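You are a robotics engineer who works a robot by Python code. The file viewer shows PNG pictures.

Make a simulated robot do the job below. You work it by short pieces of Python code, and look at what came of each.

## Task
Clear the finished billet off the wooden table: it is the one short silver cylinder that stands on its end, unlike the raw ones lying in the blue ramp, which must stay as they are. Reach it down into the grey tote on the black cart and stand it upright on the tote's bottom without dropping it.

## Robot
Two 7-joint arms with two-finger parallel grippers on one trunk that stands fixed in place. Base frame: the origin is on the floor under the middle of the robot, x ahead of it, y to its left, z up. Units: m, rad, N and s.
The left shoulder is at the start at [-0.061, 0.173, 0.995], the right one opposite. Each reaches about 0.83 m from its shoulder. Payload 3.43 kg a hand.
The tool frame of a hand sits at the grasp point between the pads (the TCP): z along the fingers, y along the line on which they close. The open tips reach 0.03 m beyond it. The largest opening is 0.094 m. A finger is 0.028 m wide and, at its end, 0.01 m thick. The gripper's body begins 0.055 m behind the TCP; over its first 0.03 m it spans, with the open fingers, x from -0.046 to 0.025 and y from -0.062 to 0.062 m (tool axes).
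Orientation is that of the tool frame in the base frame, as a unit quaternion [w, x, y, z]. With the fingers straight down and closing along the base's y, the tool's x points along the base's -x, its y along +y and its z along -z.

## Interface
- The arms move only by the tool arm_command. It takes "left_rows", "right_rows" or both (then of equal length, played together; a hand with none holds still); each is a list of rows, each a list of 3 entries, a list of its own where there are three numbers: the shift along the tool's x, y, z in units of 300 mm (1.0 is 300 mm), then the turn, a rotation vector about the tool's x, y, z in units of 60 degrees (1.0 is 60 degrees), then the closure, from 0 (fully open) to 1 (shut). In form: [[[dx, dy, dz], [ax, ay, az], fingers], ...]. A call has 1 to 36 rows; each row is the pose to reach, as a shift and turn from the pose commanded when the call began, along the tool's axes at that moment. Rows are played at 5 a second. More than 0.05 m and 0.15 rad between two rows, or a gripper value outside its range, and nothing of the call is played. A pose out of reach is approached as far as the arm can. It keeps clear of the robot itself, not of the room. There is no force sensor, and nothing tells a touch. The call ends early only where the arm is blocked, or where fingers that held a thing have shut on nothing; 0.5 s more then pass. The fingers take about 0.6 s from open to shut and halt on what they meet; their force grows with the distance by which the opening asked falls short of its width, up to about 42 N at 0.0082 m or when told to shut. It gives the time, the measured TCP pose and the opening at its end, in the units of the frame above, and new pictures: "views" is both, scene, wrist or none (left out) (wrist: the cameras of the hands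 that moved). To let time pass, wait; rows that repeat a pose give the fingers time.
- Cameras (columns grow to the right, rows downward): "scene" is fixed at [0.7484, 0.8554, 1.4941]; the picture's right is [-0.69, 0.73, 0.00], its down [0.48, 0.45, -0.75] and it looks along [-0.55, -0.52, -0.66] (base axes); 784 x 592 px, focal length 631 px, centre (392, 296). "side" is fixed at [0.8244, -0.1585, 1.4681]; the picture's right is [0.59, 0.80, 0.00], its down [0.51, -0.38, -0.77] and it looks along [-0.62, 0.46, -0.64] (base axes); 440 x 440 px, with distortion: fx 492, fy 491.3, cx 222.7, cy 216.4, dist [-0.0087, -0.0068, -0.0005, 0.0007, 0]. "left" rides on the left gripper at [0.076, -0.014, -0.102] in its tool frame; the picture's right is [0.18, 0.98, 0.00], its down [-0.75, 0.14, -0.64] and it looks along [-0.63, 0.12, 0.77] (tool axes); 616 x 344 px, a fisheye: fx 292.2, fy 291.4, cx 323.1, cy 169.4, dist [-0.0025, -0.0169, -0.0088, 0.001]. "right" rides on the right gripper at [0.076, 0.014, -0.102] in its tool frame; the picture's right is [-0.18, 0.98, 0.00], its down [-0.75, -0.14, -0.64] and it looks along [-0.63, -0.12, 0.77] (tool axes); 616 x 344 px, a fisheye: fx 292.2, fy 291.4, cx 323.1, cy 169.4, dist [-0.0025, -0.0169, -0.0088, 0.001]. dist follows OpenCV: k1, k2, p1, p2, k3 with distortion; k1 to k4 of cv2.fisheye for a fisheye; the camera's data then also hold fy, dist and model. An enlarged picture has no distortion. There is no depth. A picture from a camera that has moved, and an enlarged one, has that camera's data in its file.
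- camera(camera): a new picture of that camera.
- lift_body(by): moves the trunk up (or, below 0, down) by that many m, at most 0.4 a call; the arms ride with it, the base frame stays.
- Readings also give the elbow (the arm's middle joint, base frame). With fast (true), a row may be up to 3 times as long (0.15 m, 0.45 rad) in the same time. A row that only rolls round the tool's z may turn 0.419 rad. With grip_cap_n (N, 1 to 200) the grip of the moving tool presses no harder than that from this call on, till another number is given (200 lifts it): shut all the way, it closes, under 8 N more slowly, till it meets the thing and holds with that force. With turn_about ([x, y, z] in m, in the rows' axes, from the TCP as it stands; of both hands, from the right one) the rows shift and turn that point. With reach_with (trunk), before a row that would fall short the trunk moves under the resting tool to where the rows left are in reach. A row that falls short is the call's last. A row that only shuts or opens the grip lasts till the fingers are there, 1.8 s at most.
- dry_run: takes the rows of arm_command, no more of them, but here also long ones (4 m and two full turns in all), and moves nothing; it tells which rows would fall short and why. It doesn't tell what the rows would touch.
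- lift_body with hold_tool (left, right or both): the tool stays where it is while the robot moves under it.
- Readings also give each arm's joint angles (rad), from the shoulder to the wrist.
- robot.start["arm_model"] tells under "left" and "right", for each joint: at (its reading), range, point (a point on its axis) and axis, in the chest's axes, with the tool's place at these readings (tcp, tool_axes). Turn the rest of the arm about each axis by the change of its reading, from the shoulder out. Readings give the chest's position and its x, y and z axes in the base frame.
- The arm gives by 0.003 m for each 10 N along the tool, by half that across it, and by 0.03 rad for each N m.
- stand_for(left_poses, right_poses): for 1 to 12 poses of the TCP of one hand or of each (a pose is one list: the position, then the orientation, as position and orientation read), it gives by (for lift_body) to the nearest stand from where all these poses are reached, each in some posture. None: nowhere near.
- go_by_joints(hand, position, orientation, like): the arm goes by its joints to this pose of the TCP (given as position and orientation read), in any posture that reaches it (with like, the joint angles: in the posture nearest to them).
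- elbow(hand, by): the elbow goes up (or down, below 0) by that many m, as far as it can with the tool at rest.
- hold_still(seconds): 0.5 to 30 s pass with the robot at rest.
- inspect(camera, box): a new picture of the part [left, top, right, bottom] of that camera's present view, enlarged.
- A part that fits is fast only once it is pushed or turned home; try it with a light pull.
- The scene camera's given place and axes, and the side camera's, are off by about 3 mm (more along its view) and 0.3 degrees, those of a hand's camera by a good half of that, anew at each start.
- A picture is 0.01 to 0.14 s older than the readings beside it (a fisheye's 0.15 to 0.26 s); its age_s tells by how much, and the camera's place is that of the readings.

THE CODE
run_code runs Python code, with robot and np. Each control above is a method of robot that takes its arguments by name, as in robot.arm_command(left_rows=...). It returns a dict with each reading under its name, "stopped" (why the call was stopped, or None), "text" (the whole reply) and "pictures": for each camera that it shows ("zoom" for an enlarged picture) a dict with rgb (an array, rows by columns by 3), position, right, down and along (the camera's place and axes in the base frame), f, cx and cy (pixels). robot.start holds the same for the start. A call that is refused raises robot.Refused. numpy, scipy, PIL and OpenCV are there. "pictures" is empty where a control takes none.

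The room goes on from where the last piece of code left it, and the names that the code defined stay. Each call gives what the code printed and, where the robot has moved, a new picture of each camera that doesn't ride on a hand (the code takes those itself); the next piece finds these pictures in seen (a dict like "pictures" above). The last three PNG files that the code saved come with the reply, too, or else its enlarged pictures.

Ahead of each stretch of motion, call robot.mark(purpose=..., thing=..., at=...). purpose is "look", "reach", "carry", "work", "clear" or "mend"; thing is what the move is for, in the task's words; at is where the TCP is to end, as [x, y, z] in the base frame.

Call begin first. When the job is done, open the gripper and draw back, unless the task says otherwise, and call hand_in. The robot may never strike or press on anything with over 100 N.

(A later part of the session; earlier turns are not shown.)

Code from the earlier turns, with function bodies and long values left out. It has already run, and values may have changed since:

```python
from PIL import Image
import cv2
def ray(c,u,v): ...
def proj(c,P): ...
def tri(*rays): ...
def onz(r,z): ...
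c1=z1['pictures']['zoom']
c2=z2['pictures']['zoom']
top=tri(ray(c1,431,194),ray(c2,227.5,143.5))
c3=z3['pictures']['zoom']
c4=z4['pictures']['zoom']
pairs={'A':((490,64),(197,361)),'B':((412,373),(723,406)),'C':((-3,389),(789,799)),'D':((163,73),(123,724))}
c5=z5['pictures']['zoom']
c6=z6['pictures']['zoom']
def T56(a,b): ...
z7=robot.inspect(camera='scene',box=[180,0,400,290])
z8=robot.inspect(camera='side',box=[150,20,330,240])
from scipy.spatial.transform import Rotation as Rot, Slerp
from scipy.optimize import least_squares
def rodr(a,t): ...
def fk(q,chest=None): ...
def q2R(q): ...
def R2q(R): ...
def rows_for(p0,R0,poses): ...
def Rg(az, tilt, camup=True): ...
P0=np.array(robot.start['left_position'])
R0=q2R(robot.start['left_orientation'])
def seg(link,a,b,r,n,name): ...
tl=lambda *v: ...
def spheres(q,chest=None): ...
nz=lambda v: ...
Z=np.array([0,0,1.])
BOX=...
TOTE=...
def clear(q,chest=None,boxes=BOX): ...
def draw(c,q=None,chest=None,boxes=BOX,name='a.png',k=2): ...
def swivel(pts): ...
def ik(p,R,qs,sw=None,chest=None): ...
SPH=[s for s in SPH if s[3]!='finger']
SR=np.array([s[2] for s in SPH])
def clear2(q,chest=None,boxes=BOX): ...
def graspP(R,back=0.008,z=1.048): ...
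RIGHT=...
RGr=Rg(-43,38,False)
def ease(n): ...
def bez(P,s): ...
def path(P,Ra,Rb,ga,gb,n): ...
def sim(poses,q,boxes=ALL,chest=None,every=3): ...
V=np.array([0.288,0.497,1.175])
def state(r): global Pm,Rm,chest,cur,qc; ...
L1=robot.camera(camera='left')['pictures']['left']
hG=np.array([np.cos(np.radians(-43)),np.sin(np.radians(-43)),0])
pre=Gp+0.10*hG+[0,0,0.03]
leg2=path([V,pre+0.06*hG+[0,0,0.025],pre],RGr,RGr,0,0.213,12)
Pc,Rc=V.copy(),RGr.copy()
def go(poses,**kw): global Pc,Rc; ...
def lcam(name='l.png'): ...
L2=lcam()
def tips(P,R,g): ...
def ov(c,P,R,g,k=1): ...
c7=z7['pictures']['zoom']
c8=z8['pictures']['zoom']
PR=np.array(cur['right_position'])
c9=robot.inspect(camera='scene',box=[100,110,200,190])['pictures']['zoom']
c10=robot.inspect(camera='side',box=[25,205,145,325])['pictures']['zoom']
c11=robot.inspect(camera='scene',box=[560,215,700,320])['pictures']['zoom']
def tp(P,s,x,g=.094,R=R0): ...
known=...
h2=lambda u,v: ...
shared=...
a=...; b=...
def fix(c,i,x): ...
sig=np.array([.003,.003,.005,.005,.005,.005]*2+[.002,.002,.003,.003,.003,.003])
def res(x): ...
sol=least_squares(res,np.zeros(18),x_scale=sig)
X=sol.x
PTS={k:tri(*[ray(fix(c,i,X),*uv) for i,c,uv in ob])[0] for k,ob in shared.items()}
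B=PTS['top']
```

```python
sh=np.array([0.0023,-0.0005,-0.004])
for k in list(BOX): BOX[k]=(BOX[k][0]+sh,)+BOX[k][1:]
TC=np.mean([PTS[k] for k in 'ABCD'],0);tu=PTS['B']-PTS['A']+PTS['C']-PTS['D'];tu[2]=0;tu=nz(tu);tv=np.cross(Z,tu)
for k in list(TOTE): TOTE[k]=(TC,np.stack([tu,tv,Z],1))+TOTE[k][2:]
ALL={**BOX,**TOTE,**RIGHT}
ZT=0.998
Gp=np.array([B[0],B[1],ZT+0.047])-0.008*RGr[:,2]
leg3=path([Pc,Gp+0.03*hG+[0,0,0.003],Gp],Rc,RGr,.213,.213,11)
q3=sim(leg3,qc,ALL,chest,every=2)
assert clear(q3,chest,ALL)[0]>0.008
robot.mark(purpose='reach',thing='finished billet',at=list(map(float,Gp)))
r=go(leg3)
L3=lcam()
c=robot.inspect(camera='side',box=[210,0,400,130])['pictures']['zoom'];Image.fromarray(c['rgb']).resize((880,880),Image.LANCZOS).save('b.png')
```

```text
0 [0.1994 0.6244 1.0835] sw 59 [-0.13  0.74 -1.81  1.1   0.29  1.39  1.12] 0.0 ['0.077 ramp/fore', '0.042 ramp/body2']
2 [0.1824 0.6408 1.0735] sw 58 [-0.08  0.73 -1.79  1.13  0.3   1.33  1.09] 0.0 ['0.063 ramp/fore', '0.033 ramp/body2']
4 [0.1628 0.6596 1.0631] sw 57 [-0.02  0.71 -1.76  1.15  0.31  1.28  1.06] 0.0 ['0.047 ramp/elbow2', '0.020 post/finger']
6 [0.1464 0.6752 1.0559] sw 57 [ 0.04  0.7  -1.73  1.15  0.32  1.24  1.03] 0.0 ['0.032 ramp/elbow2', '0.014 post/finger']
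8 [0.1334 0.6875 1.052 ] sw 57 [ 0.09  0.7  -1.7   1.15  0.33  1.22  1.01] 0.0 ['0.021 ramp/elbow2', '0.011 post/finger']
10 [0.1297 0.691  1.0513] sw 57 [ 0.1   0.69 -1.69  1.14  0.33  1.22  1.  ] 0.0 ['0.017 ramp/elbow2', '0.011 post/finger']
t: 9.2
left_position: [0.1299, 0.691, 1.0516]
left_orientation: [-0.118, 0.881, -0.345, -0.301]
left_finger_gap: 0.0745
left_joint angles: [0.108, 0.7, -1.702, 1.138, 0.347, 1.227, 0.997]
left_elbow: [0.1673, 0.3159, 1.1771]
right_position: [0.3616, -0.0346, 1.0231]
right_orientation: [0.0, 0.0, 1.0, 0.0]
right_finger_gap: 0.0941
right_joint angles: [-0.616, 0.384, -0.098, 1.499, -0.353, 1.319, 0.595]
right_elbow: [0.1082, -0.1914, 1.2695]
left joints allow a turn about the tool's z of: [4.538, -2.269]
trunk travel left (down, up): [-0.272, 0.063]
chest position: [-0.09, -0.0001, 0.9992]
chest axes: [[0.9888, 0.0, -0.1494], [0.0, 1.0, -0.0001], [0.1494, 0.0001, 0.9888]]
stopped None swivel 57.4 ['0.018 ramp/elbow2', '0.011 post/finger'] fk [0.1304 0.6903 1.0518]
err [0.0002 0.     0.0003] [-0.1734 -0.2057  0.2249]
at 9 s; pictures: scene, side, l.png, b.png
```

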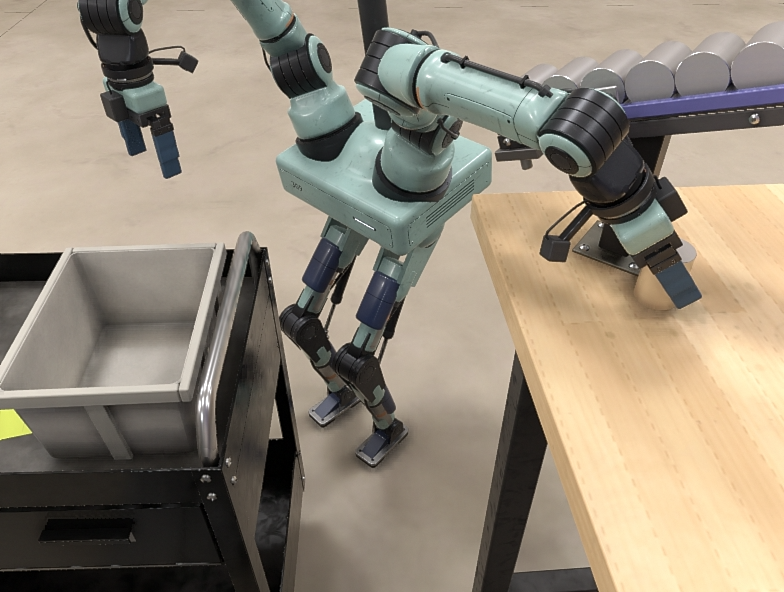

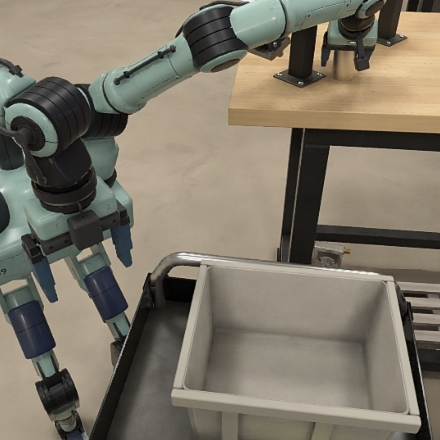

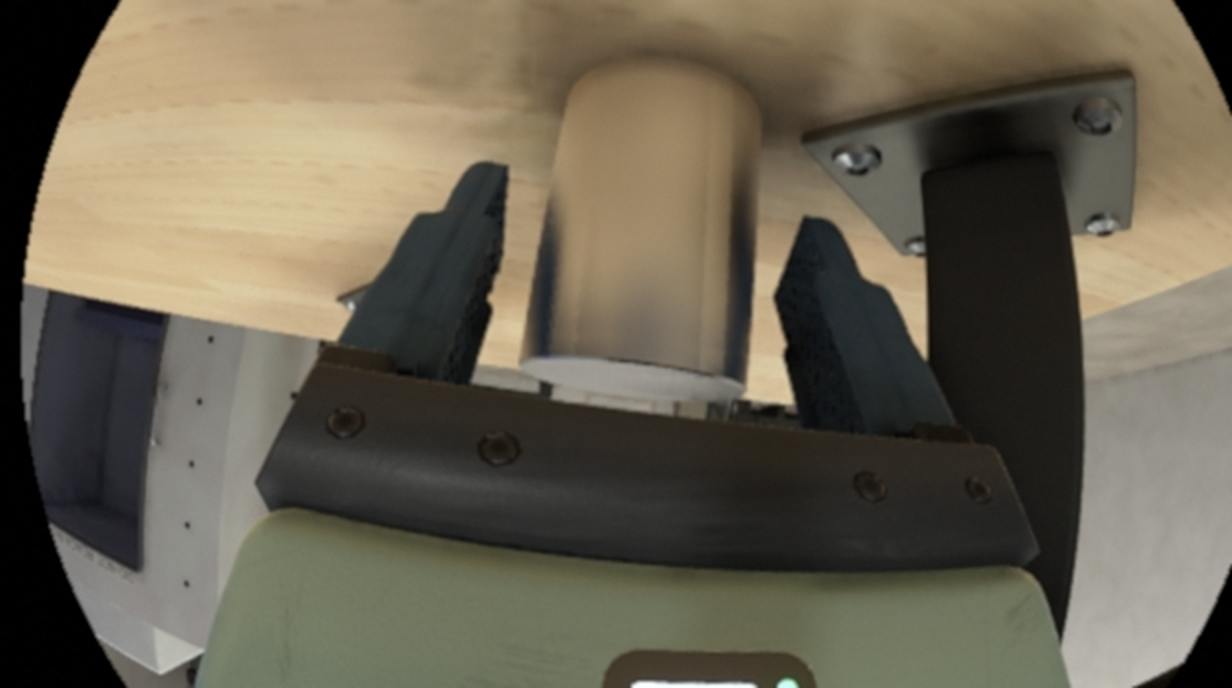

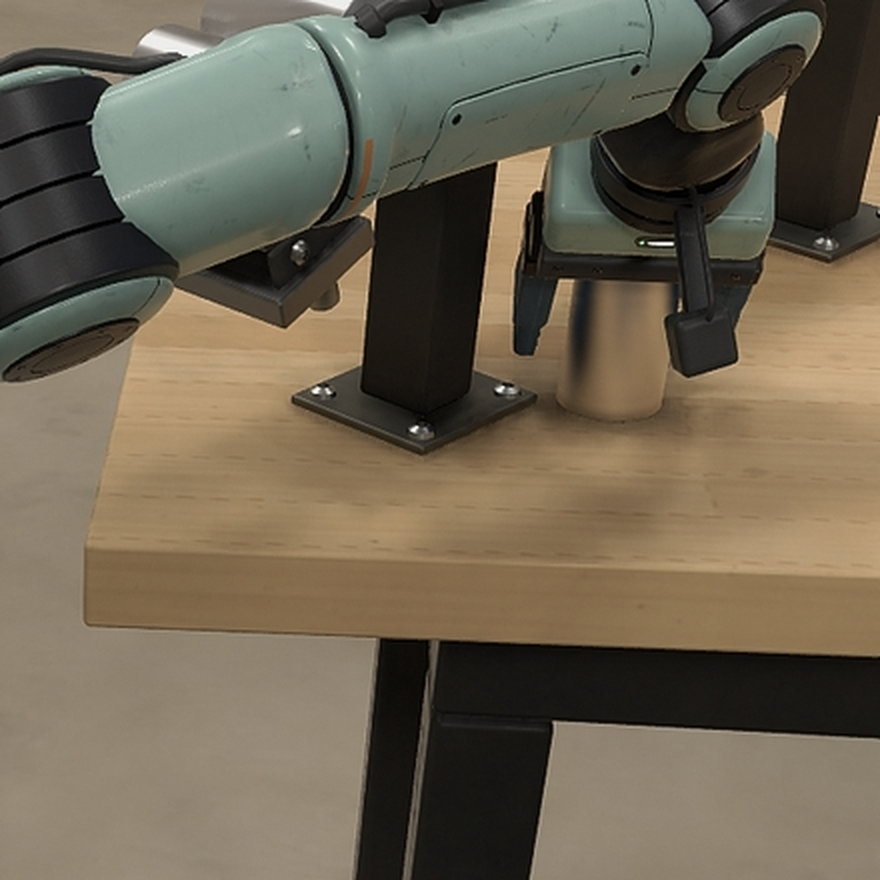

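```python
robot.mark(purpose='reach',thing='finished billet',at=list(map(float,Gp)))
r=go([(Pc,Rc,1.0)])
Pgrasp,Rgrasp=Pm.copy(),Rm.copy()
L4=lcam()
ca=robot.inspect(camera='scene',box=[60,295,200,400])['pictures']['zoom']
cb=robot.inspect(camera='side',box=[190,280,390,430])['pictures']['zoom']
def enh(im):
    g=cv2.cvtColor(im,cv2.COLOR_RGB2GRAY).astype(np.float32);g=cv2.GaussianBlur(g,(0,0),1.2)
    return np.clip(128+10*(g-cv2.GaussianBlur(g,(0,0),14)),0,255).astype(np.uint8)
Image.fromarray(np.hstack([ca['rgb'],cv2.cvtColor(enh(ca['rgb']),cv2.COLOR_GRAY2RGB)])).save('a.png')
b=cv2.resize(cb['rgb'],None,fx=2,fy=2,interpolation=cv2.INTER_CUBIC)
Image.fromarray(np.hstack([b,cv2.cvtColor(enh(b),cv2.COLOR_GRAY2RGB)])).save('b.png')
def carry(P,az0,az1,n,s0=0.2):
    out=[]
    for s in ease(n):
        w=np.clip((s-s0)/(1-s0),0,1);w=w*w*(3-2*w)*0.5+0.5*w*w*(2-w)
        out.append((bez(P,s),Rg(az0+(az1-az0)*w,38,False),1.0))
    return out
for az in (-150,-165,-175):
    R=Rg(az,38,False);h=nz([R[0,2],R[1,2],0]);b=TC+0.052*h;b[2]=0.776+0.047;p=b-0.008*R[:,2]
    above=p.copy();above[2]=1.02
    print('AZ',az)
    q=sim(carry([Gp,Gp+0.08*hG+[0,0,0.05],Gp+0.25*hG+[0,0,0.03],above+[-0.02,0.06,0.06],above],-43,az,30),qc,ALL,chest,4)
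    q=sim(path([above,p],R,R,1,1,8),q,ALL,chest,2)
```

```text
t: 10.4
left_position: [0.1295, 0.691, 1.0518]
left_orientation: [-0.118, 0.881, -0.346, -0.301]
left_finger_gap: 0.0549
left_joint angles: [0.108, 0.7, -1.702, 1.14, 0.346, 1.225, 0.995]
left_elbow: [0.1657, 0.3138, 1.179]
right_position: [0.3617, -0.0345, 1.023]
right_orientation: [0.0, 0.0, 1.0, 0.0]
right_finger_gap: 0.0941
right_joint angles: [-0.616, 0.384, -0.098, 1.499, -0.353, 1.319, 0.595]
right_elbow: [0.1082, -0.1914, 1.2695]
left joints allow a turn about the tool's z of: [4.538, -2.269]
trunk travel left (down, up): [-0.272, 0.063]
chest position: [-0.0899, -0.0, 0.9992]
chest axes: [[0.9888, 0.0, -0.1495], [0.0, 1.0, -0.0001], [0.1495, 0.0001, 0.9888]]
stopped None swivel 57.4 ['0.018 ramp/elbow2', '0.011 post/finger'] fk [0.1299 0.6906 1.0516]
err [-0.0002  0.      0.0005] [-0.208 -0.192  0.124]
AZ -150
0 [0.1298 0.6908 1.0515] sw 57 [ 0.1   0.7  -1.7   1.14  0.35  1.22  0.99] 0.0 ['0.018 ramp/elbow2', '0.011 post/finger']
4 [0.1469 0.6748 1.0628] sw 58 [ 0.04  0.7  -1.74  1.13  0.33  1.26  1.02] 0.0 ['0.033 ramp/elbow2', '0.014 post/finger']
8 [0.2081 0.6164 1.0791] sw 60 [-0.15  0.76 -1.83  1.12  0.31  1.38  1.12] 0.0 ['0.084 ramp/fore', '0.048 table/finger']
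12 [0.2992 0.5257 1.0824] sw 59 [-0.48  0.85 -1.89  1.21  0.29  1.34  1.1 ] 0.0 ['0.097 rhand/elbow', '0.069 table/finger']
16 [0.4075 0.4127 1.0759] sw 54 [-0.77  0.92 -1.82  1.26  0.29  1.18  0.95] 0.0 ['0.045 rhand/elbow', '0.153 w3/finger']
20 [0.5124 0.296  1.0602] sw 47 [-0.85  0.94 -1.61  1.16  0.32  1.02  0.71] 0.0 ['0.021 rhand/elbow2', '0.102 w3/finger']
24 [0.5802 0.2091 1.0343] sw 41 [-0.8   0.96 -1.39  1.02  0.38  0.9   0.46] 0.0 ['0.007 rhand/elbow2', '0.091 w3/finger']
28 [0.5911 0.1884 1.0202] sw 38 [-0.79  0.97 -1.33  1.02  0.39  0.85  0.39] 0.0 ['0.003 rhand/elbow2', '0.075 w4/finger']
29 [0.5912 0.1882 1.02  ] sw 38 [-0.79  0.97 -1.33  1.02  0.39  0.84  0.39] 0.0 ['0.003 rhand/elbow2', '0.075 w4/finger']
0 [0.5912 0.1882 1.014 ] sw 38 [-0.79  0.97 -1.32  1.04  0.39  0.83  0.39] 0.0 ['0.002 rhand/elbow2', '0.070 w4/finger']
2 [0.5912 0.1882 0.9564] sw 38 [-0.78  1.03 -1.28  1.16  0.43  0.68  0.38] 0.0 ['-0.006 rhand/elbow2', '0.036 w4/finger']
4 [0.5912 0.1882 0.8928] sw 37 [-0.74  1.1  -1.22  1.23  0.46  0.54  0.38] 0.0 ['-0.011 rhand/elbow2', '0.020 w2/cam']
6 [0.5912 0.1882 0.8352] sw 37 [-0.68  1.17 -1.16  1.25  0.5   0.43  0.38] 0.0 ['-0.014 rhand/elbow2', '0.020 w2/cam']
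7 [0.5912 0.1882 0.8293] sw 37 [-0.68  1.18 -1.15  1.25  0.5   0.42  0.39] 0.0 ['-0.014 rhand/elbow2', '0.020 w2/cam']
AZ -165
0 [0.1298 0.6908 1.0515] sw 57 [ 0.1   0.7  -1.7   1.14  0.35  1.22  0.99] 0.0 ['0.018 ramp/elbow2', '0.011 post/finger']
4 [0.1469 0.6748 1.0628] sw 58 [ 0.04  0.7  -1.74  1.13  0.33  1.26  1.02] 0.0 ['0.033 ramp/elbow2', '0.014 post/finger']
8 [0.2083 0.6159 1.0791] sw 60 [-0.16  0.76 -1.83  1.12  0.31  1.38  1.12] 0.0 ['0.085 ramp/fore', '0.048 table/finger']
12 [0.3002 0.5235 1.0824] sw 58 [-0.51  0.84 -1.9   1.24  0.28  1.31  1.08] 0.0 ['0.093 rhand/elbow', '0.069 table/finger']
16 [0.4097 0.4075 1.0759] sw 51 [-0.83  0.89 -1.81  1.33  0.28  1.1   0.87] 0.0 ['0.050 rhand/elbow', '0.148 w3/finger']
20 [0.516  0.2873 1.0602] sw 40 [-0.91  0.86 -1.55  1.26  0.3   0.88  0.54] 0.0 ['0.031 rhand/elbow2', '0.102 w3/finger']
24 [0.5848 0.198  1.0343] sw 30 [-0.8   0.85 -1.24  1.11  0.36  0.77  0.2 ] 0.0 ['0.030 rhand/elbow2', '0.093 w1/finger']
28 [0.5958 0.1771 1.0202] sw 27 [-0.76  0.85 -1.16  1.09  0.38  0.73  0.1 ] 0.0 ['0.030 rhand/elbow2', '0.070 w4/finger']
29 [0.5959 0.1769 1.02  ] sw 27 [-0.76  0.85 -1.16  1.09  0.38  0.73  0.1 ] 0.0 ['0.030 rhand/elbow2', '0.070 w4/finger']
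0 [0.5959 0.1769 1.014 ] sw 27 [-0.76  0.85 -1.16  1.11  0.39  0.71  0.1 ] 0.0 ['0.030 rhand/elbow2', '0.065 w4/finger']
2 [0.5959 0.1769 0.9564] sw 26 [-0.73  0.9  -1.1   1.22  0.42  0.56  0.07] 0.0 ['0.025 rhand/elbow2', '0.025 w4/finger']
4 [0.5959 0.1769 0.8928] sw 24 [-0.67  0.95 -1.02  1.29  0.46  0.41  0.04] 0.0 ['0.023 rhand/elbow', '0.021 w4/finger']
6 [0.5959 0.1769 0.8352] sw 23 [-0.6   1.02 -0.94  1.31  0.49  0.29  0.02] 0.0 ['0.013 rhand/elbow', '0.021 w4/finger']
7 [0.5959 0.1769 0.8293] sw 23 [-0.59  1.03 -0.93  1.31  0.49  0.28  0.02] 0.0 ['0.012 rhand/elbow', '0.021 w4/finger']
AZ -175
0 [0.1298 0.6908 1.0515] sw 57 [ 0.1   0.7  -1.7   1.14  0.35  1.22  0.99] 0.0 ['0.018 ramp/elbow2', '0.011 post/finger']
4 [0.1469 0.6748 1.0628] sw 58 [ 0.04  0.7  -1.74  1.13  0.33  1.26  1.02] 0.0 ['0.033 ramp/elbow2', '0.014 post/finger']
8 [0.2084 0.6156 1.0791] sw 60 [-0.16  0.76 -1.83  1.13  0.31  1.38  1.12] 0.0 ['0.085 ramp/fore', '0.048 table/finger']
12 [0.3004 0.5219 1.0824] sw 57 [-0.53  0.84 -1.9   1.27  0.28  1.29  1.06] 0.0 ['0.090 rhand/elbow', '0.069 table/finger']
16 [0.4103 0.4038 1.0759] sw 49 [-0.88  0.87 -1.81  1.38  0.27  1.04  0.81] 0.0 ['0.056 rhand/elbow', '0.145 w3/finger']
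20 [0.5171 0.2811 1.0602] sw 35 [-0.95  0.8  -1.51  1.32  0.28  0.8   0.43] 0.0 ['0.043 rhand/elbow2', '0.102 w3/finger']
24 [0.5861 0.1901 1.0343] sw 22 [-0.77  0.77 -1.13  1.14  0.36  0.72  0.02] 0.0 ['0.049 rhand/elbow2', '0.091 w4/finger']
28 [0.5972 0.169  1.0202] sw 19 [-0.71  0.78 -1.03  1.11  0.39  0.7  -0.1 ] 0.0 ['0.052 rhand/elbow2', '0.069 w4/finger']
29 [0.5973 0.1688 1.02  ] sw 19 [-0.71  0.78 -1.03  1.11  0.39  0.7  -0.1 ] 0.0 ['0.052 rhand/elbow2', '0.069 w4/finger']
0 [0.5973 0.1688 1.014 ] sw 19 [-0.71  0.78 -1.03  1.13  0.39  0.68 -0.11] 0.0 ['0.052 rhand/elbow2', '0.063 w4/finger']
2 [0.5973 0.1688 0.9564] sw 18 [-0.67  0.81 -0.96  1.24  0.43  0.52 -0.15] 0.0 ['0.049 rhand/elbow2', '0.021 w4/finger']
4 [0.5973 0.1688 0.8928] sw 16 [-0.6   0.87 -0.87  1.31  0.47  0.37 -0.21] 0.0 ['0.043 rhand/elbow', '0.016 w4/finger']
6 [0.5973 0.1688 0.8352] sw 14 [-0.51  0.93 -0.76  1.33  0.5   0.25 -0.25] 0.0 ['0.036 w3/wrist', '0.016 w4/finger']
7 [0.5973 0.1688 0.8293] sw 13 [-0.5   0.94 -0.75  1.33  0.5   0.24 -0.25] 0.0 ['0.030 w3/wrist', '0.016 w4/finger']
at 10 s; pictures: scene, side, l.png, a.png, b.png
```

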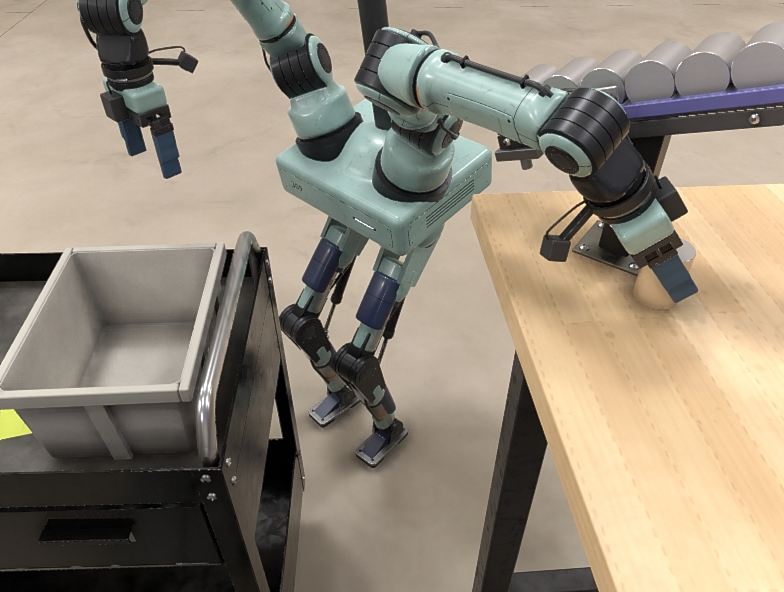

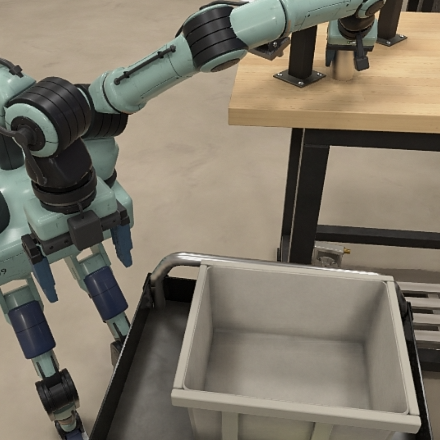

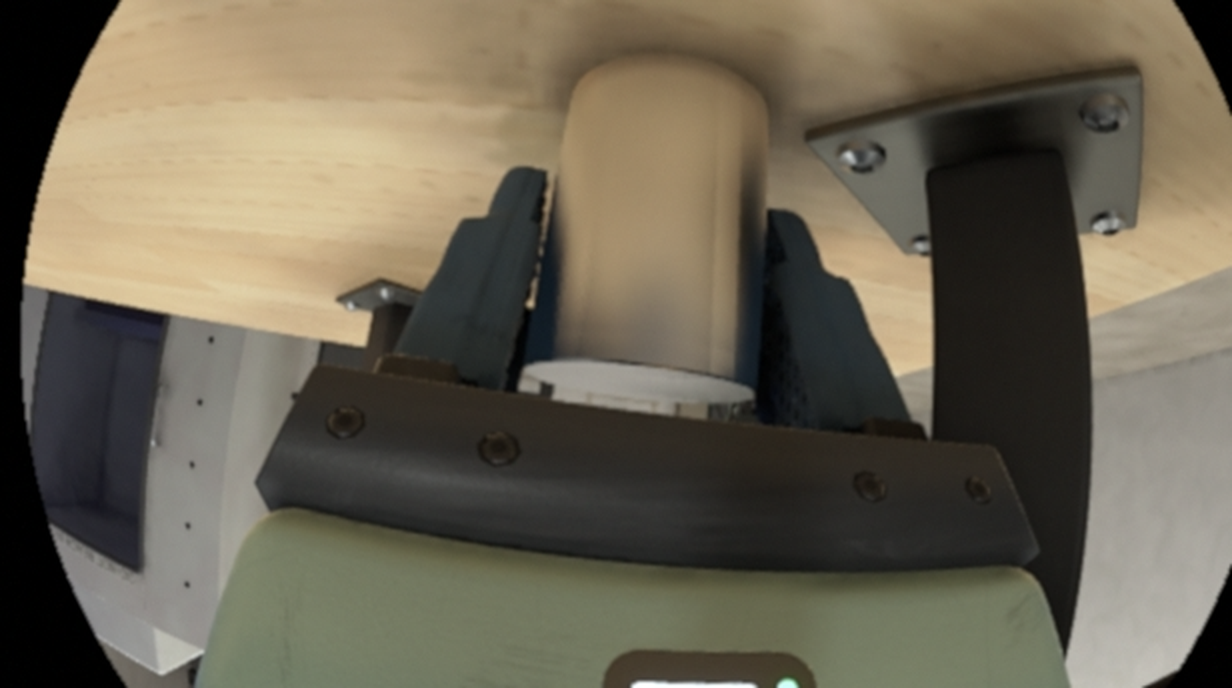

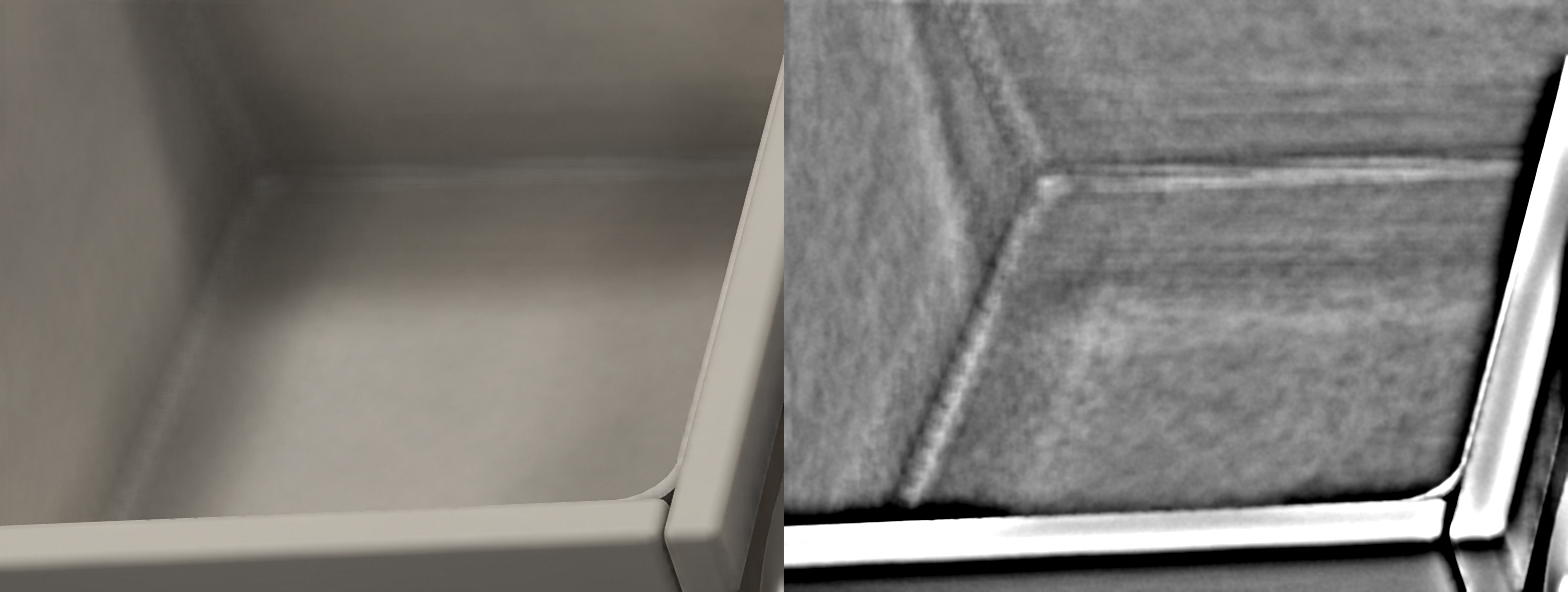

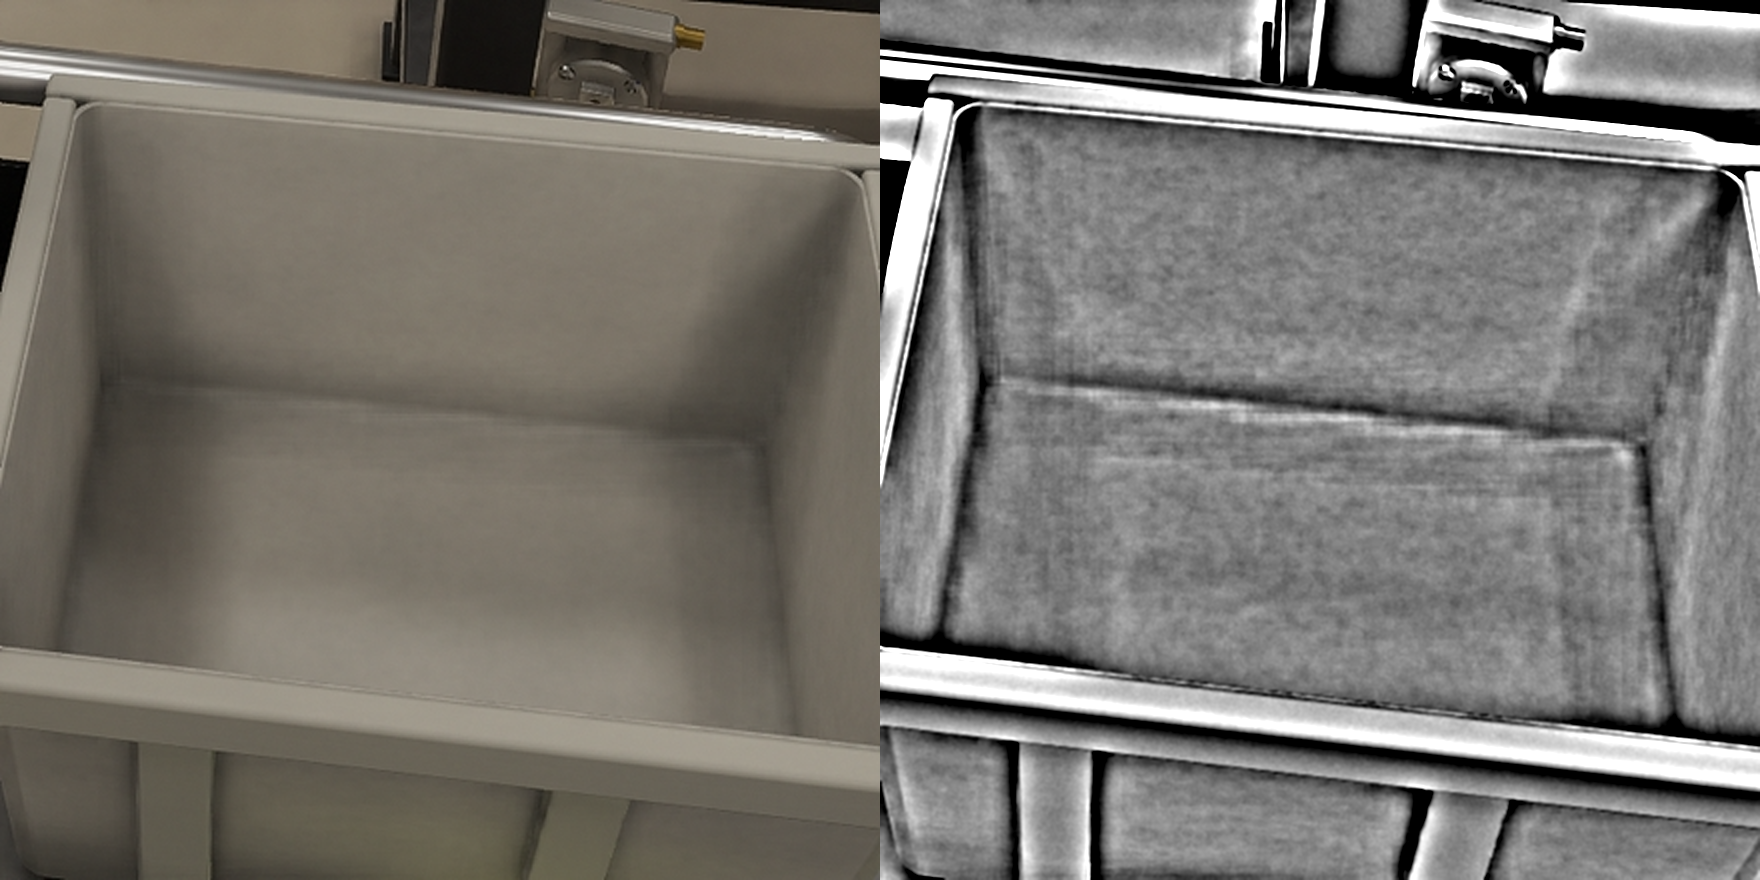

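```python
r1=robot.inspect(camera='left',box=[220,15,440,215]);print(r1['text'])
r2=robot.inspect(camera='scene',box=[615,225,725,320])
r3=robot.inspect(camera='side',box=[315,30,380,90])
```

```text
2.38 times; it has an f, cx and cy of its own
at 10 s; pictures: 039_zoom.png, 040_zoom.png, 041_zoom.png
```

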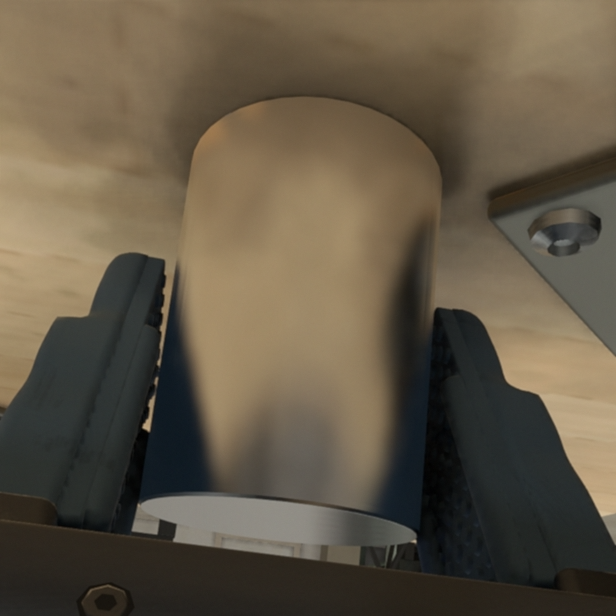

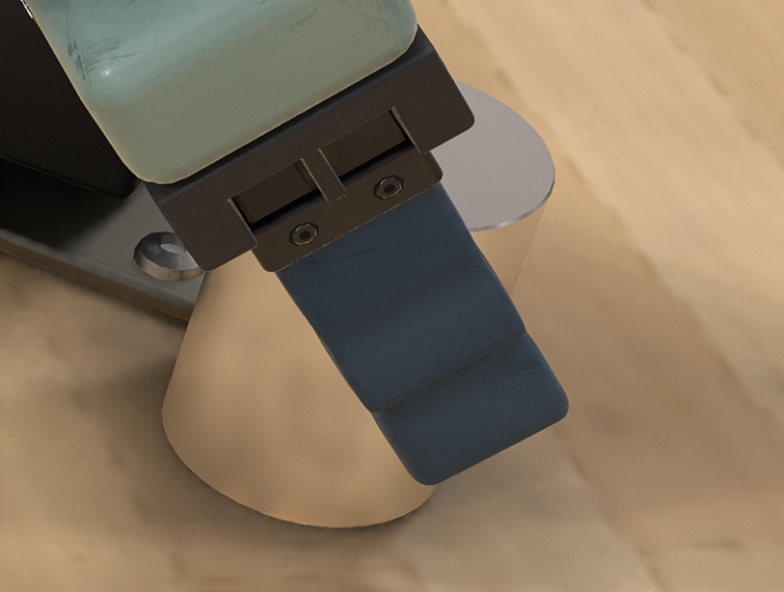

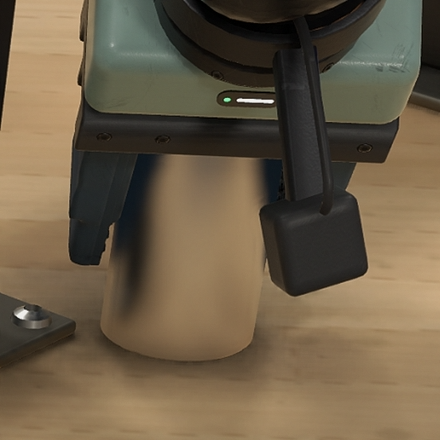

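```python
caF=fix(ca,0,X);cbF=fix(cb,1,X);c3F=fix(c3,0,X)
uvz=lambda p:np.array([(p-TC)@tu,(p-TC)@tv])
print(TC,tu,[uvz(PTS[k]) for k in 'ABCD'])
for z in (0.765,0.77,0.775,0.78,0.785,0.79):
    print(z,'scene w2 u',[round(uvz(onz(ray(caF,*p),z))[0],4) for p in ((330,174),(700,163))],'side w2 u',[round(uvz(onz(ray(cbF,*h2(*p)),z))[0],4) for p in ((98,420),(68,620))],
     'side w1 u',[round(uvz(onz(ray(cbF,*h2(*p)),z))[0],4) for p in ((765,470),(790,700))],'side w3 v',[round(uvz(onz(ray(cbF,*h2(*p)),z))[1],4) for p in ((200,388),(700,436))],'scene w4 v',[round(uvz(onz(ray(caF,*p),z))[1],4) for p in ((232,230),(125,480))])
RS=np.array([s[1]-P0+PR+(np.array([0,0.028,0]) if s[3]=='cam' else 0) for s in SPH if s[0]==6]+[PR+[0,0,0.205]]+[PR+[0,0,0.205]+s*np.array([-0.2534,-0.1568,0.04]) for s in np.linspace(0.1,1,8)])
RR_=np.array([s[2] for s in SPH if s[0]==6]+[0.055]+[0.045]*8)
def clr_right(q):
    return (np.linalg.norm(spheres(q,chest)[:,None]-RS[None],axis=2)-SR[:,None]-RR_[None]).min()
for az in (-150,-158,-165):
  for u,v in ((0.055,0),(0.055,-0.012),(0.055,-0.024),(0.065,-0.012)):
    R=Rg(az,38,False);b=TC+u*tu+v*tv;b[2]=0.776+0.047;p=b-0.008*R[:,2]
    above=p.copy();above[2]=1.02
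    q=qc;cr=9;ct=(9,)
    for pp,RR,g in carry([Gp,Gp+0.08*hG+[0,0,0.05],Gp+0.25*hG+[0,0,0.03],above+[-0.02,0.06,0.06],above],-43,az,20)+path([above,p],R,R,1,1,8):
        q,e=ik(pp,RR,q,chest=chest);cr=min(cr,clr_right(q));ct=min(ct,clear(q,chest,TOTE))
    print(az,u,v,round(cr,3),ct,clear2(q,chest,TOTE),np.round(q,2))
```

```text
[0.5504 0.1647 0.9266] [0.6839 0.7296 0.    ] [array([-0.1337,  0.1057]), array([0.1359, 0.1057]), array([ 0.1327, -0.1057]), array([-0.1348, -0.1057])]
0.765 scene w2 u [np.float64(-0.145), np.float64(-0.1428)] side w2 u [np.float64(-0.1263), np.float64(-0.1254)] side w1 u [np.float64(0.1314), np.float64(0.1303)] side w3 v [np.float64(0.111), np.float64(0.1111)] scene w4 v [np.float64(-0.1076), np.float64(-0.109)]
0.77 scene w2 u [np.float64(-0.1396), np.float64(-0.1374)] side w2 u [np.float64(-0.1257), np.float64(-0.1249)] side w1 u [np.float64(0.1301), np.float64(0.129)] side w3 v [np.float64(0.1072), np.float64(0.1073)] scene w4 v [np.float64(-0.1046), np.float64(-0.106)]
0.775 scene w2 u [np.float64(-0.1342), np.float64(-0.132)] side w2 u [np.float64(-0.1251), np.float64(-0.1243)] side w1 u [np.float64(0.1289), np.float64(0.1278)] side w3 v [np.float64(0.1034), np.float64(0.1036)] scene w4 v [np.float64(-0.1017), np.float64(-0.103)]
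0.78 scene w2 u [np.float64(-0.1288), np.float64(-0.1266)] side w2 u [np.float64(-0.1246), np.float64(-0.1238)] side w1 u [np.float64(0.1276), np.float64(0.1265)] side w3 v [np.float64(0.0996), np.float64(0.0998)] scene w4 v [np.float64(-0.0987), np.float64(-0.1)]
0.785 scene w2 u [np.float64(-0.1234), np.float64(-0.1212)] side w2 u [np.float64(-0.124), np.float64(-0.1232)] side w1 u [np.float64(0.1263), np.float64(0.1252)] side w3 v [np.float64(0.0958), np.float64(0.096)] scene w4 v [np.float64(-0.0957), np.float64(-0.097)]
0.79 scene w2 u [np.float64(-0.118), np.float64(-0.1158)] side w2 u [np.float64(-0.1235), np.float64(-0.1227)] side w1 u [np.float64(0.125), np.float64(0.124)] side w3 v [np.float64(0.092), np.float64(0.0922)] scene w4 v [np.float64(-0.0927), np.float64(-0.094)]
-150 0.055 0 0.013 (0.0185, 'w3', np.str_('body')) ['0.040 w2/wrist', '0.019 w3/body'] [-0.67  1.14 -1.13  1.31  0.49  0.38  0.35]
-150 0.055 -0.012 0.006 (0.0255, 'w2', np.str_('cam')) ['0.039 w2/wrist', '0.026 w2/cam'] [-0.66  1.18 -1.15  1.25  0.5   0.42  0.37]
-150 0.055 -0.024 -0.001 (0.0227, 'w4', np.str_('body2')) ['0.039 w2/wrist', '0.023 w4/body2'] [-0.65  1.21 -1.17  1.18  0.51  0.46  0.4 ]
-150 0.065 -0.012 0.008 (0.0298, 'w1', np.str_('finger')) ['0.046 w2/wrist', '0.030 w1/finger'] [-0.63  1.18 -1.15  1.2   0.51  0.44  0.36]
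-158 0.055 0 0.038 (0.0124, 'w3', np.str_('body')) ['0.032 w3/wrist', '0.012 w3/body'] [-0.62  1.04 -1.    1.36  0.48  0.28  0.14]
-158 0.055 -0.012 0.028 (0.0244, 'w3', np.str_('body')) ['0.038 w3/wrist', '0.024 w3/body'] [-0.62  1.08 -1.02  1.3   0.49  0.32  0.16]
-158 0.055 -0.024 0.019 (0.0243, 'w4', np.str_('finger')) ['0.045 w2/wrist', '0.024 w4/finger'] [-0.62  1.11 -1.04  1.25  0.51  0.36  0.19]
-158 0.065 -0.012 0.031 (0.0244, 'w3', np.str_('body')) ['0.038 w3/wrist', '0.024 w3/body'] [-0.59  1.08 -1.02  1.26  0.51  0.34  0.15]
-165 0.055 0 0.063 (0.0079, 'w3', np.str_('body')) ['0.025 w3/wrist', '0.008 w3/body'] [-0.55  0.95 -0.87  1.39  0.47  0.22 -0.05]
-165 0.055 -0.012 0.052 (0.0199, 'w3', np.str_('body')) ['0.030 w3/wrist', '0.020 w3/body'] [-0.56  0.99 -0.9   1.34  0.49  0.26 -0.03]
-165 0.055 -0.024 0.042 (0.0249, 'w4', np.str_('finger')) ['0.036 w3/wrist', '0.025 w4/finger'] [-0.56  1.03 -0.92  1.28  0.51  0.29 -0.01]
-165 0.065 -0.012 0.055 (0.0199, 'w3', np.str_('body')) ['0.030 w3/wrist', '0.020 w3/body'] [-0.53  1.   -0.9   1.3   0.5   0.28 -0.05]
at 10 s; pictures: none, as the robot has not moved
```

```python
AZP=-162;RP=Rg(AZP,38,False);bP=TC+0.058*tu-0.018*tv;ZF=0.782
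bP[2]=ZF+0.047;PP=bP-0.008*RP[:,2]
mid=Gp+0.085*hG+[0,0,0.03]
leg4=path([Gp,Gp+0.008*hG+[0,0,0.022],mid],RGr,RGr,1,1,9)
sim(leg4,qc,ALL,chest,1)
robot.mark(purpose='carry',thing='finished billet',at=list(map(float,mid)))
r=go(leg4)
L5=lcam()
r1=robot.inspect(camera='left',box=[220,15,440,215])
r2=robot.inspect(camera='scene',box=[535,205,665,320])
```

```text
0 [0.13   0.6907 1.0523] sw 57 [ 0.1   0.7  -1.7   1.14  0.35  1.22  0.99] 0.0 ['0.018 ramp/elbow2', '0.011 post/finger']
1 [0.1321 0.6887 1.0568] sw 57 [ 0.1   0.7  -1.71  1.13  0.34  1.23  1.  ] 0.0 ['0.020 ramp/elbow2', '0.011 post/finger']
2 [0.1368 0.6843 1.0625] sw 58 [ 0.08  0.69 -1.72  1.12  0.34  1.25  1.  ] 0.0 ['0.024 ramp/elbow2', '0.011 post/finger']
3 [0.1438 0.6778 1.0675] sw 58 [ 0.06  0.7  -1.74  1.12  0.33  1.27  1.01] 0.0 ['0.030 ramp/elbow2', '0.012 post/finger']
4 [0.153  0.6692 1.072 ] sw 58 [ 0.02  0.7  -1.75  1.11  0.32  1.3   1.03] 0.0 ['0.038 ramp/elbow2', '0.015 ramp/body']
5 [0.1645 0.6585 1.0758] sw 58 [-0.01  0.71 -1.77  1.11  0.32  1.32  1.05] 0.0 ['0.048 ramp/elbow2', '0.022 post/finger']
6 [0.1781 0.6458 1.079 ] sw 59 [-0.06  0.72 -1.79  1.11  0.31  1.35  1.07] 0.0 ['0.060 ramp/elbow2', '0.028 ramp/body2']
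7 [0.1893 0.6354 1.0809] sw 59 [-0.09  0.73 -1.81  1.1   0.31  1.37  1.09] 0.0 ['0.069 ramp/fore', '0.035 ramp/body2']
8 [0.1918 0.633  1.0813] sw 59 [-0.1   0.74 -1.81  1.1   0.31  1.37  1.1 ] 0.0 ['0.071 ramp/fore', '0.037 ramp/body2']
t: 12.8
left_position: [0.1929, 0.6321, 1.0822]
left_orientation: [-0.118, 0.881, -0.346, -0.301]
left_finger_gap: 0.0549
left_joint angles: [-0.094, 0.73, -1.796, 1.094, 0.297, 1.381, 1.11]
left_elbow: [0.1833, 0.2737, 1.1862]
right_position: [0.3617, -0.0344, 1.023]
right_orientation: [0.0, 0.0, 1.0, 0.0]
right_finger_gap: 0.0941
right_joint angles: [-0.616, 0.384, -0.098, 1.499, -0.353, 1.319, 0.595]
right_elbow: [0.1082, -0.1914, 1.2695]
left joints allow a turn about the tool's z of: [4.538, -2.269]
trunk travel left (down, up): [-0.272, 0.063]
chest position: [-0.0899, 0.0002, 0.9992]
chest axes: [[0.9888, -0.0001, -0.1495], [0.0, 1.0, -0.0003], [0.1495, 0.0003, 0.9888]]
stopped None swivel 58.6 ['0.071 ramp/fore', '0.038 ramp/body2'] fk [0.1932 0.6324 1.0813]
err [ 0.0011 -0.0009  0.0009] [-0.208 -0.192  0.124]
at 13 s; pictures: scene, side, l.png
```

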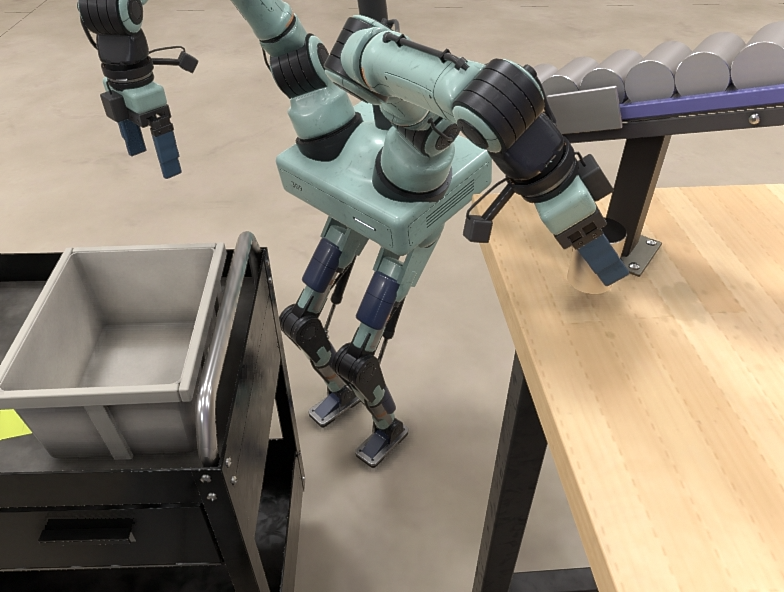

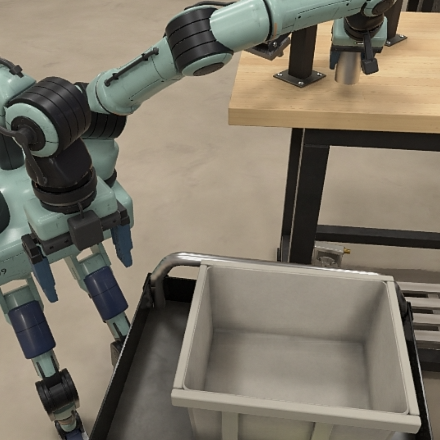

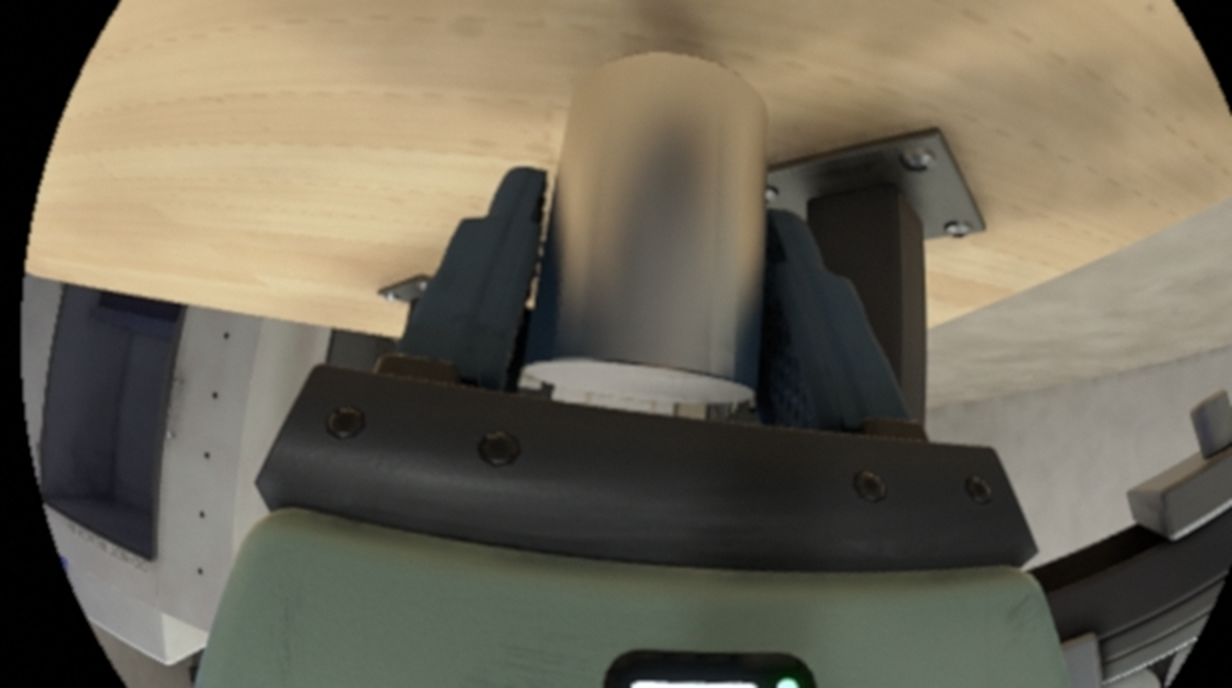

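```python
above=PP.copy();above[2]=0.985
leg5=carry([mid,mid+0.14*hG+[0,0,0.015],above+[-0.04,0.06,0.10],above+[0,0,0.08],above],-43,AZP,30,s0=0.02)
q=sim(leg5,qc,{**BOX,**TOTE},chest,3)
d=robot.dry_run(left_rows=rows_for(Pc,Rc,leg5+[(PP,RP,1)]));print(d['text'])
st=[(np.linalg.norm(b[0]-a[0]),Rot.from_matrix(b[1]@a[1].T).magnitude()) for a,b in zip(leg5,leg5[1:])];print(np.max(st,0))
if 'every row' in d['text'] and np.max(st,0)[1]<0.15:
    robot.mark(purpose='carry',thing='finished billet',at=list(map(float,above)))
    r=go(leg5)
    L6=lcam()
```

```text
0 [0.1921 0.6327 1.0813] sw 59 [-0.1   0.73 -1.8   1.1   0.29  1.37  1.11] 0.0 ['0.071 ramp/fore', '0.037 ramp/body2']
3 [0.2084 0.6173 1.0833] sw 59 [-0.14  0.75 -1.82  1.1   0.29  1.4   1.14] 0.0 ['0.084 ramp/fore', '0.050 ramp/body2']
6 [0.2671 0.5587 1.0869] sw 60 [-0.31  0.81 -1.86  1.1   0.28  1.46  1.19] 0.0 ['0.134 ramp/fore', '0.057 table/finger']
9 [0.3511 0.4712 1.0869] sw 61 [-0.51  0.9  -1.85  1.07  0.29  1.48  1.21] 0.0 ['0.210 ramp/fore', '0.125 table/finger']
12 [0.4335 0.3826 1.0822] sw 60 [-0.64  0.98 -1.77  0.98  0.31  1.45  1.15] 0.0 ['0.220 w3/elbow', '0.140 w3/finger']
15 [0.5037 0.305  1.0725] sw 57 [-0.7   1.02 -1.67  0.88  0.34  1.34  1.  ] 0.0 ['0.221 w3/elbow', '0.114 w3/finger']
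18 [0.5552 0.2462 1.0568] sw 52 [-0.74  1.03 -1.55  0.88  0.37  1.16  0.77] 0.0 ['0.228 w3/elbow', '0.099 w3/finger']
21 [0.5858 0.2097 1.0338] sw 43 [-0.77  0.99 -1.41  0.96  0.41  0.94  0.48] 0.0 ['0.229 w2/wrist', '0.092 w3/finger']
24 [0.5973 0.1949 1.0045] sw 34 [-0.75  0.93 -1.26  1.08  0.44  0.75  0.21] 0.0 ['0.204 w2/wrist', '0.063 w4/finger']
27 [0.5985 0.1932 0.9867] sw 30 [-0.74  0.9  -1.19  1.14  0.45  0.67  0.1 ] 0.0 ['0.185 w3/wrist', '0.049 w4/finger']
29 [0.5985 0.1932 0.985 ] sw 30 [-0.74  0.9  -1.18  1.14  0.45  0.66  0.1 ] 0.0 ['0.183 w3/wrist', '0.048 w4/finger']
every row is in reach
[0.0414 0.1307]
t: 18.9
left_position: [0.5983, 0.1939, 0.9854]
left_orientation: [0.32, -0.15, 0.934, 0.051]
left_finger_gap: 0.0549
left_joint angles: [-0.738, 0.911, -1.204, 1.136, 0.475, 0.675, 0.087]
left_elbow: [0.1854, 0.095, 1.191]
right_position: [0.3618, -0.0346, 1.023]
right_orientation: [0.0, 0.0, 1.0, 0.0]
right_finger_gap: 0.0941
right_joint angles: [-0.616, 0.384, -0.098, 1.497, -0.353, 1.321, 0.595]
right_elbow: [0.1082, -0.1914, 1.2695]
left joints allow a turn about the tool's z of: [3.665, -3.142]
trunk travel left (down, up): [-0.272, 0.063]
chest position: [-0.0899, -0.0001, 0.9988]
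chest axes: [[0.9887, 0.0, -0.1499], [0.0, 1.0, 0.0], [0.1499, 0.0, 0.9887]]
stopped None swivel 30.8 ['0.025 rhand/elbow2', '0.049 w4/finger'] fk [0.5985 0.1938 0.9859]
err [-0.0002  0.0007  0.0004] [-0.0966  0.1604  0.2331]
at 19 s; pictures: scene, side, l.png
```

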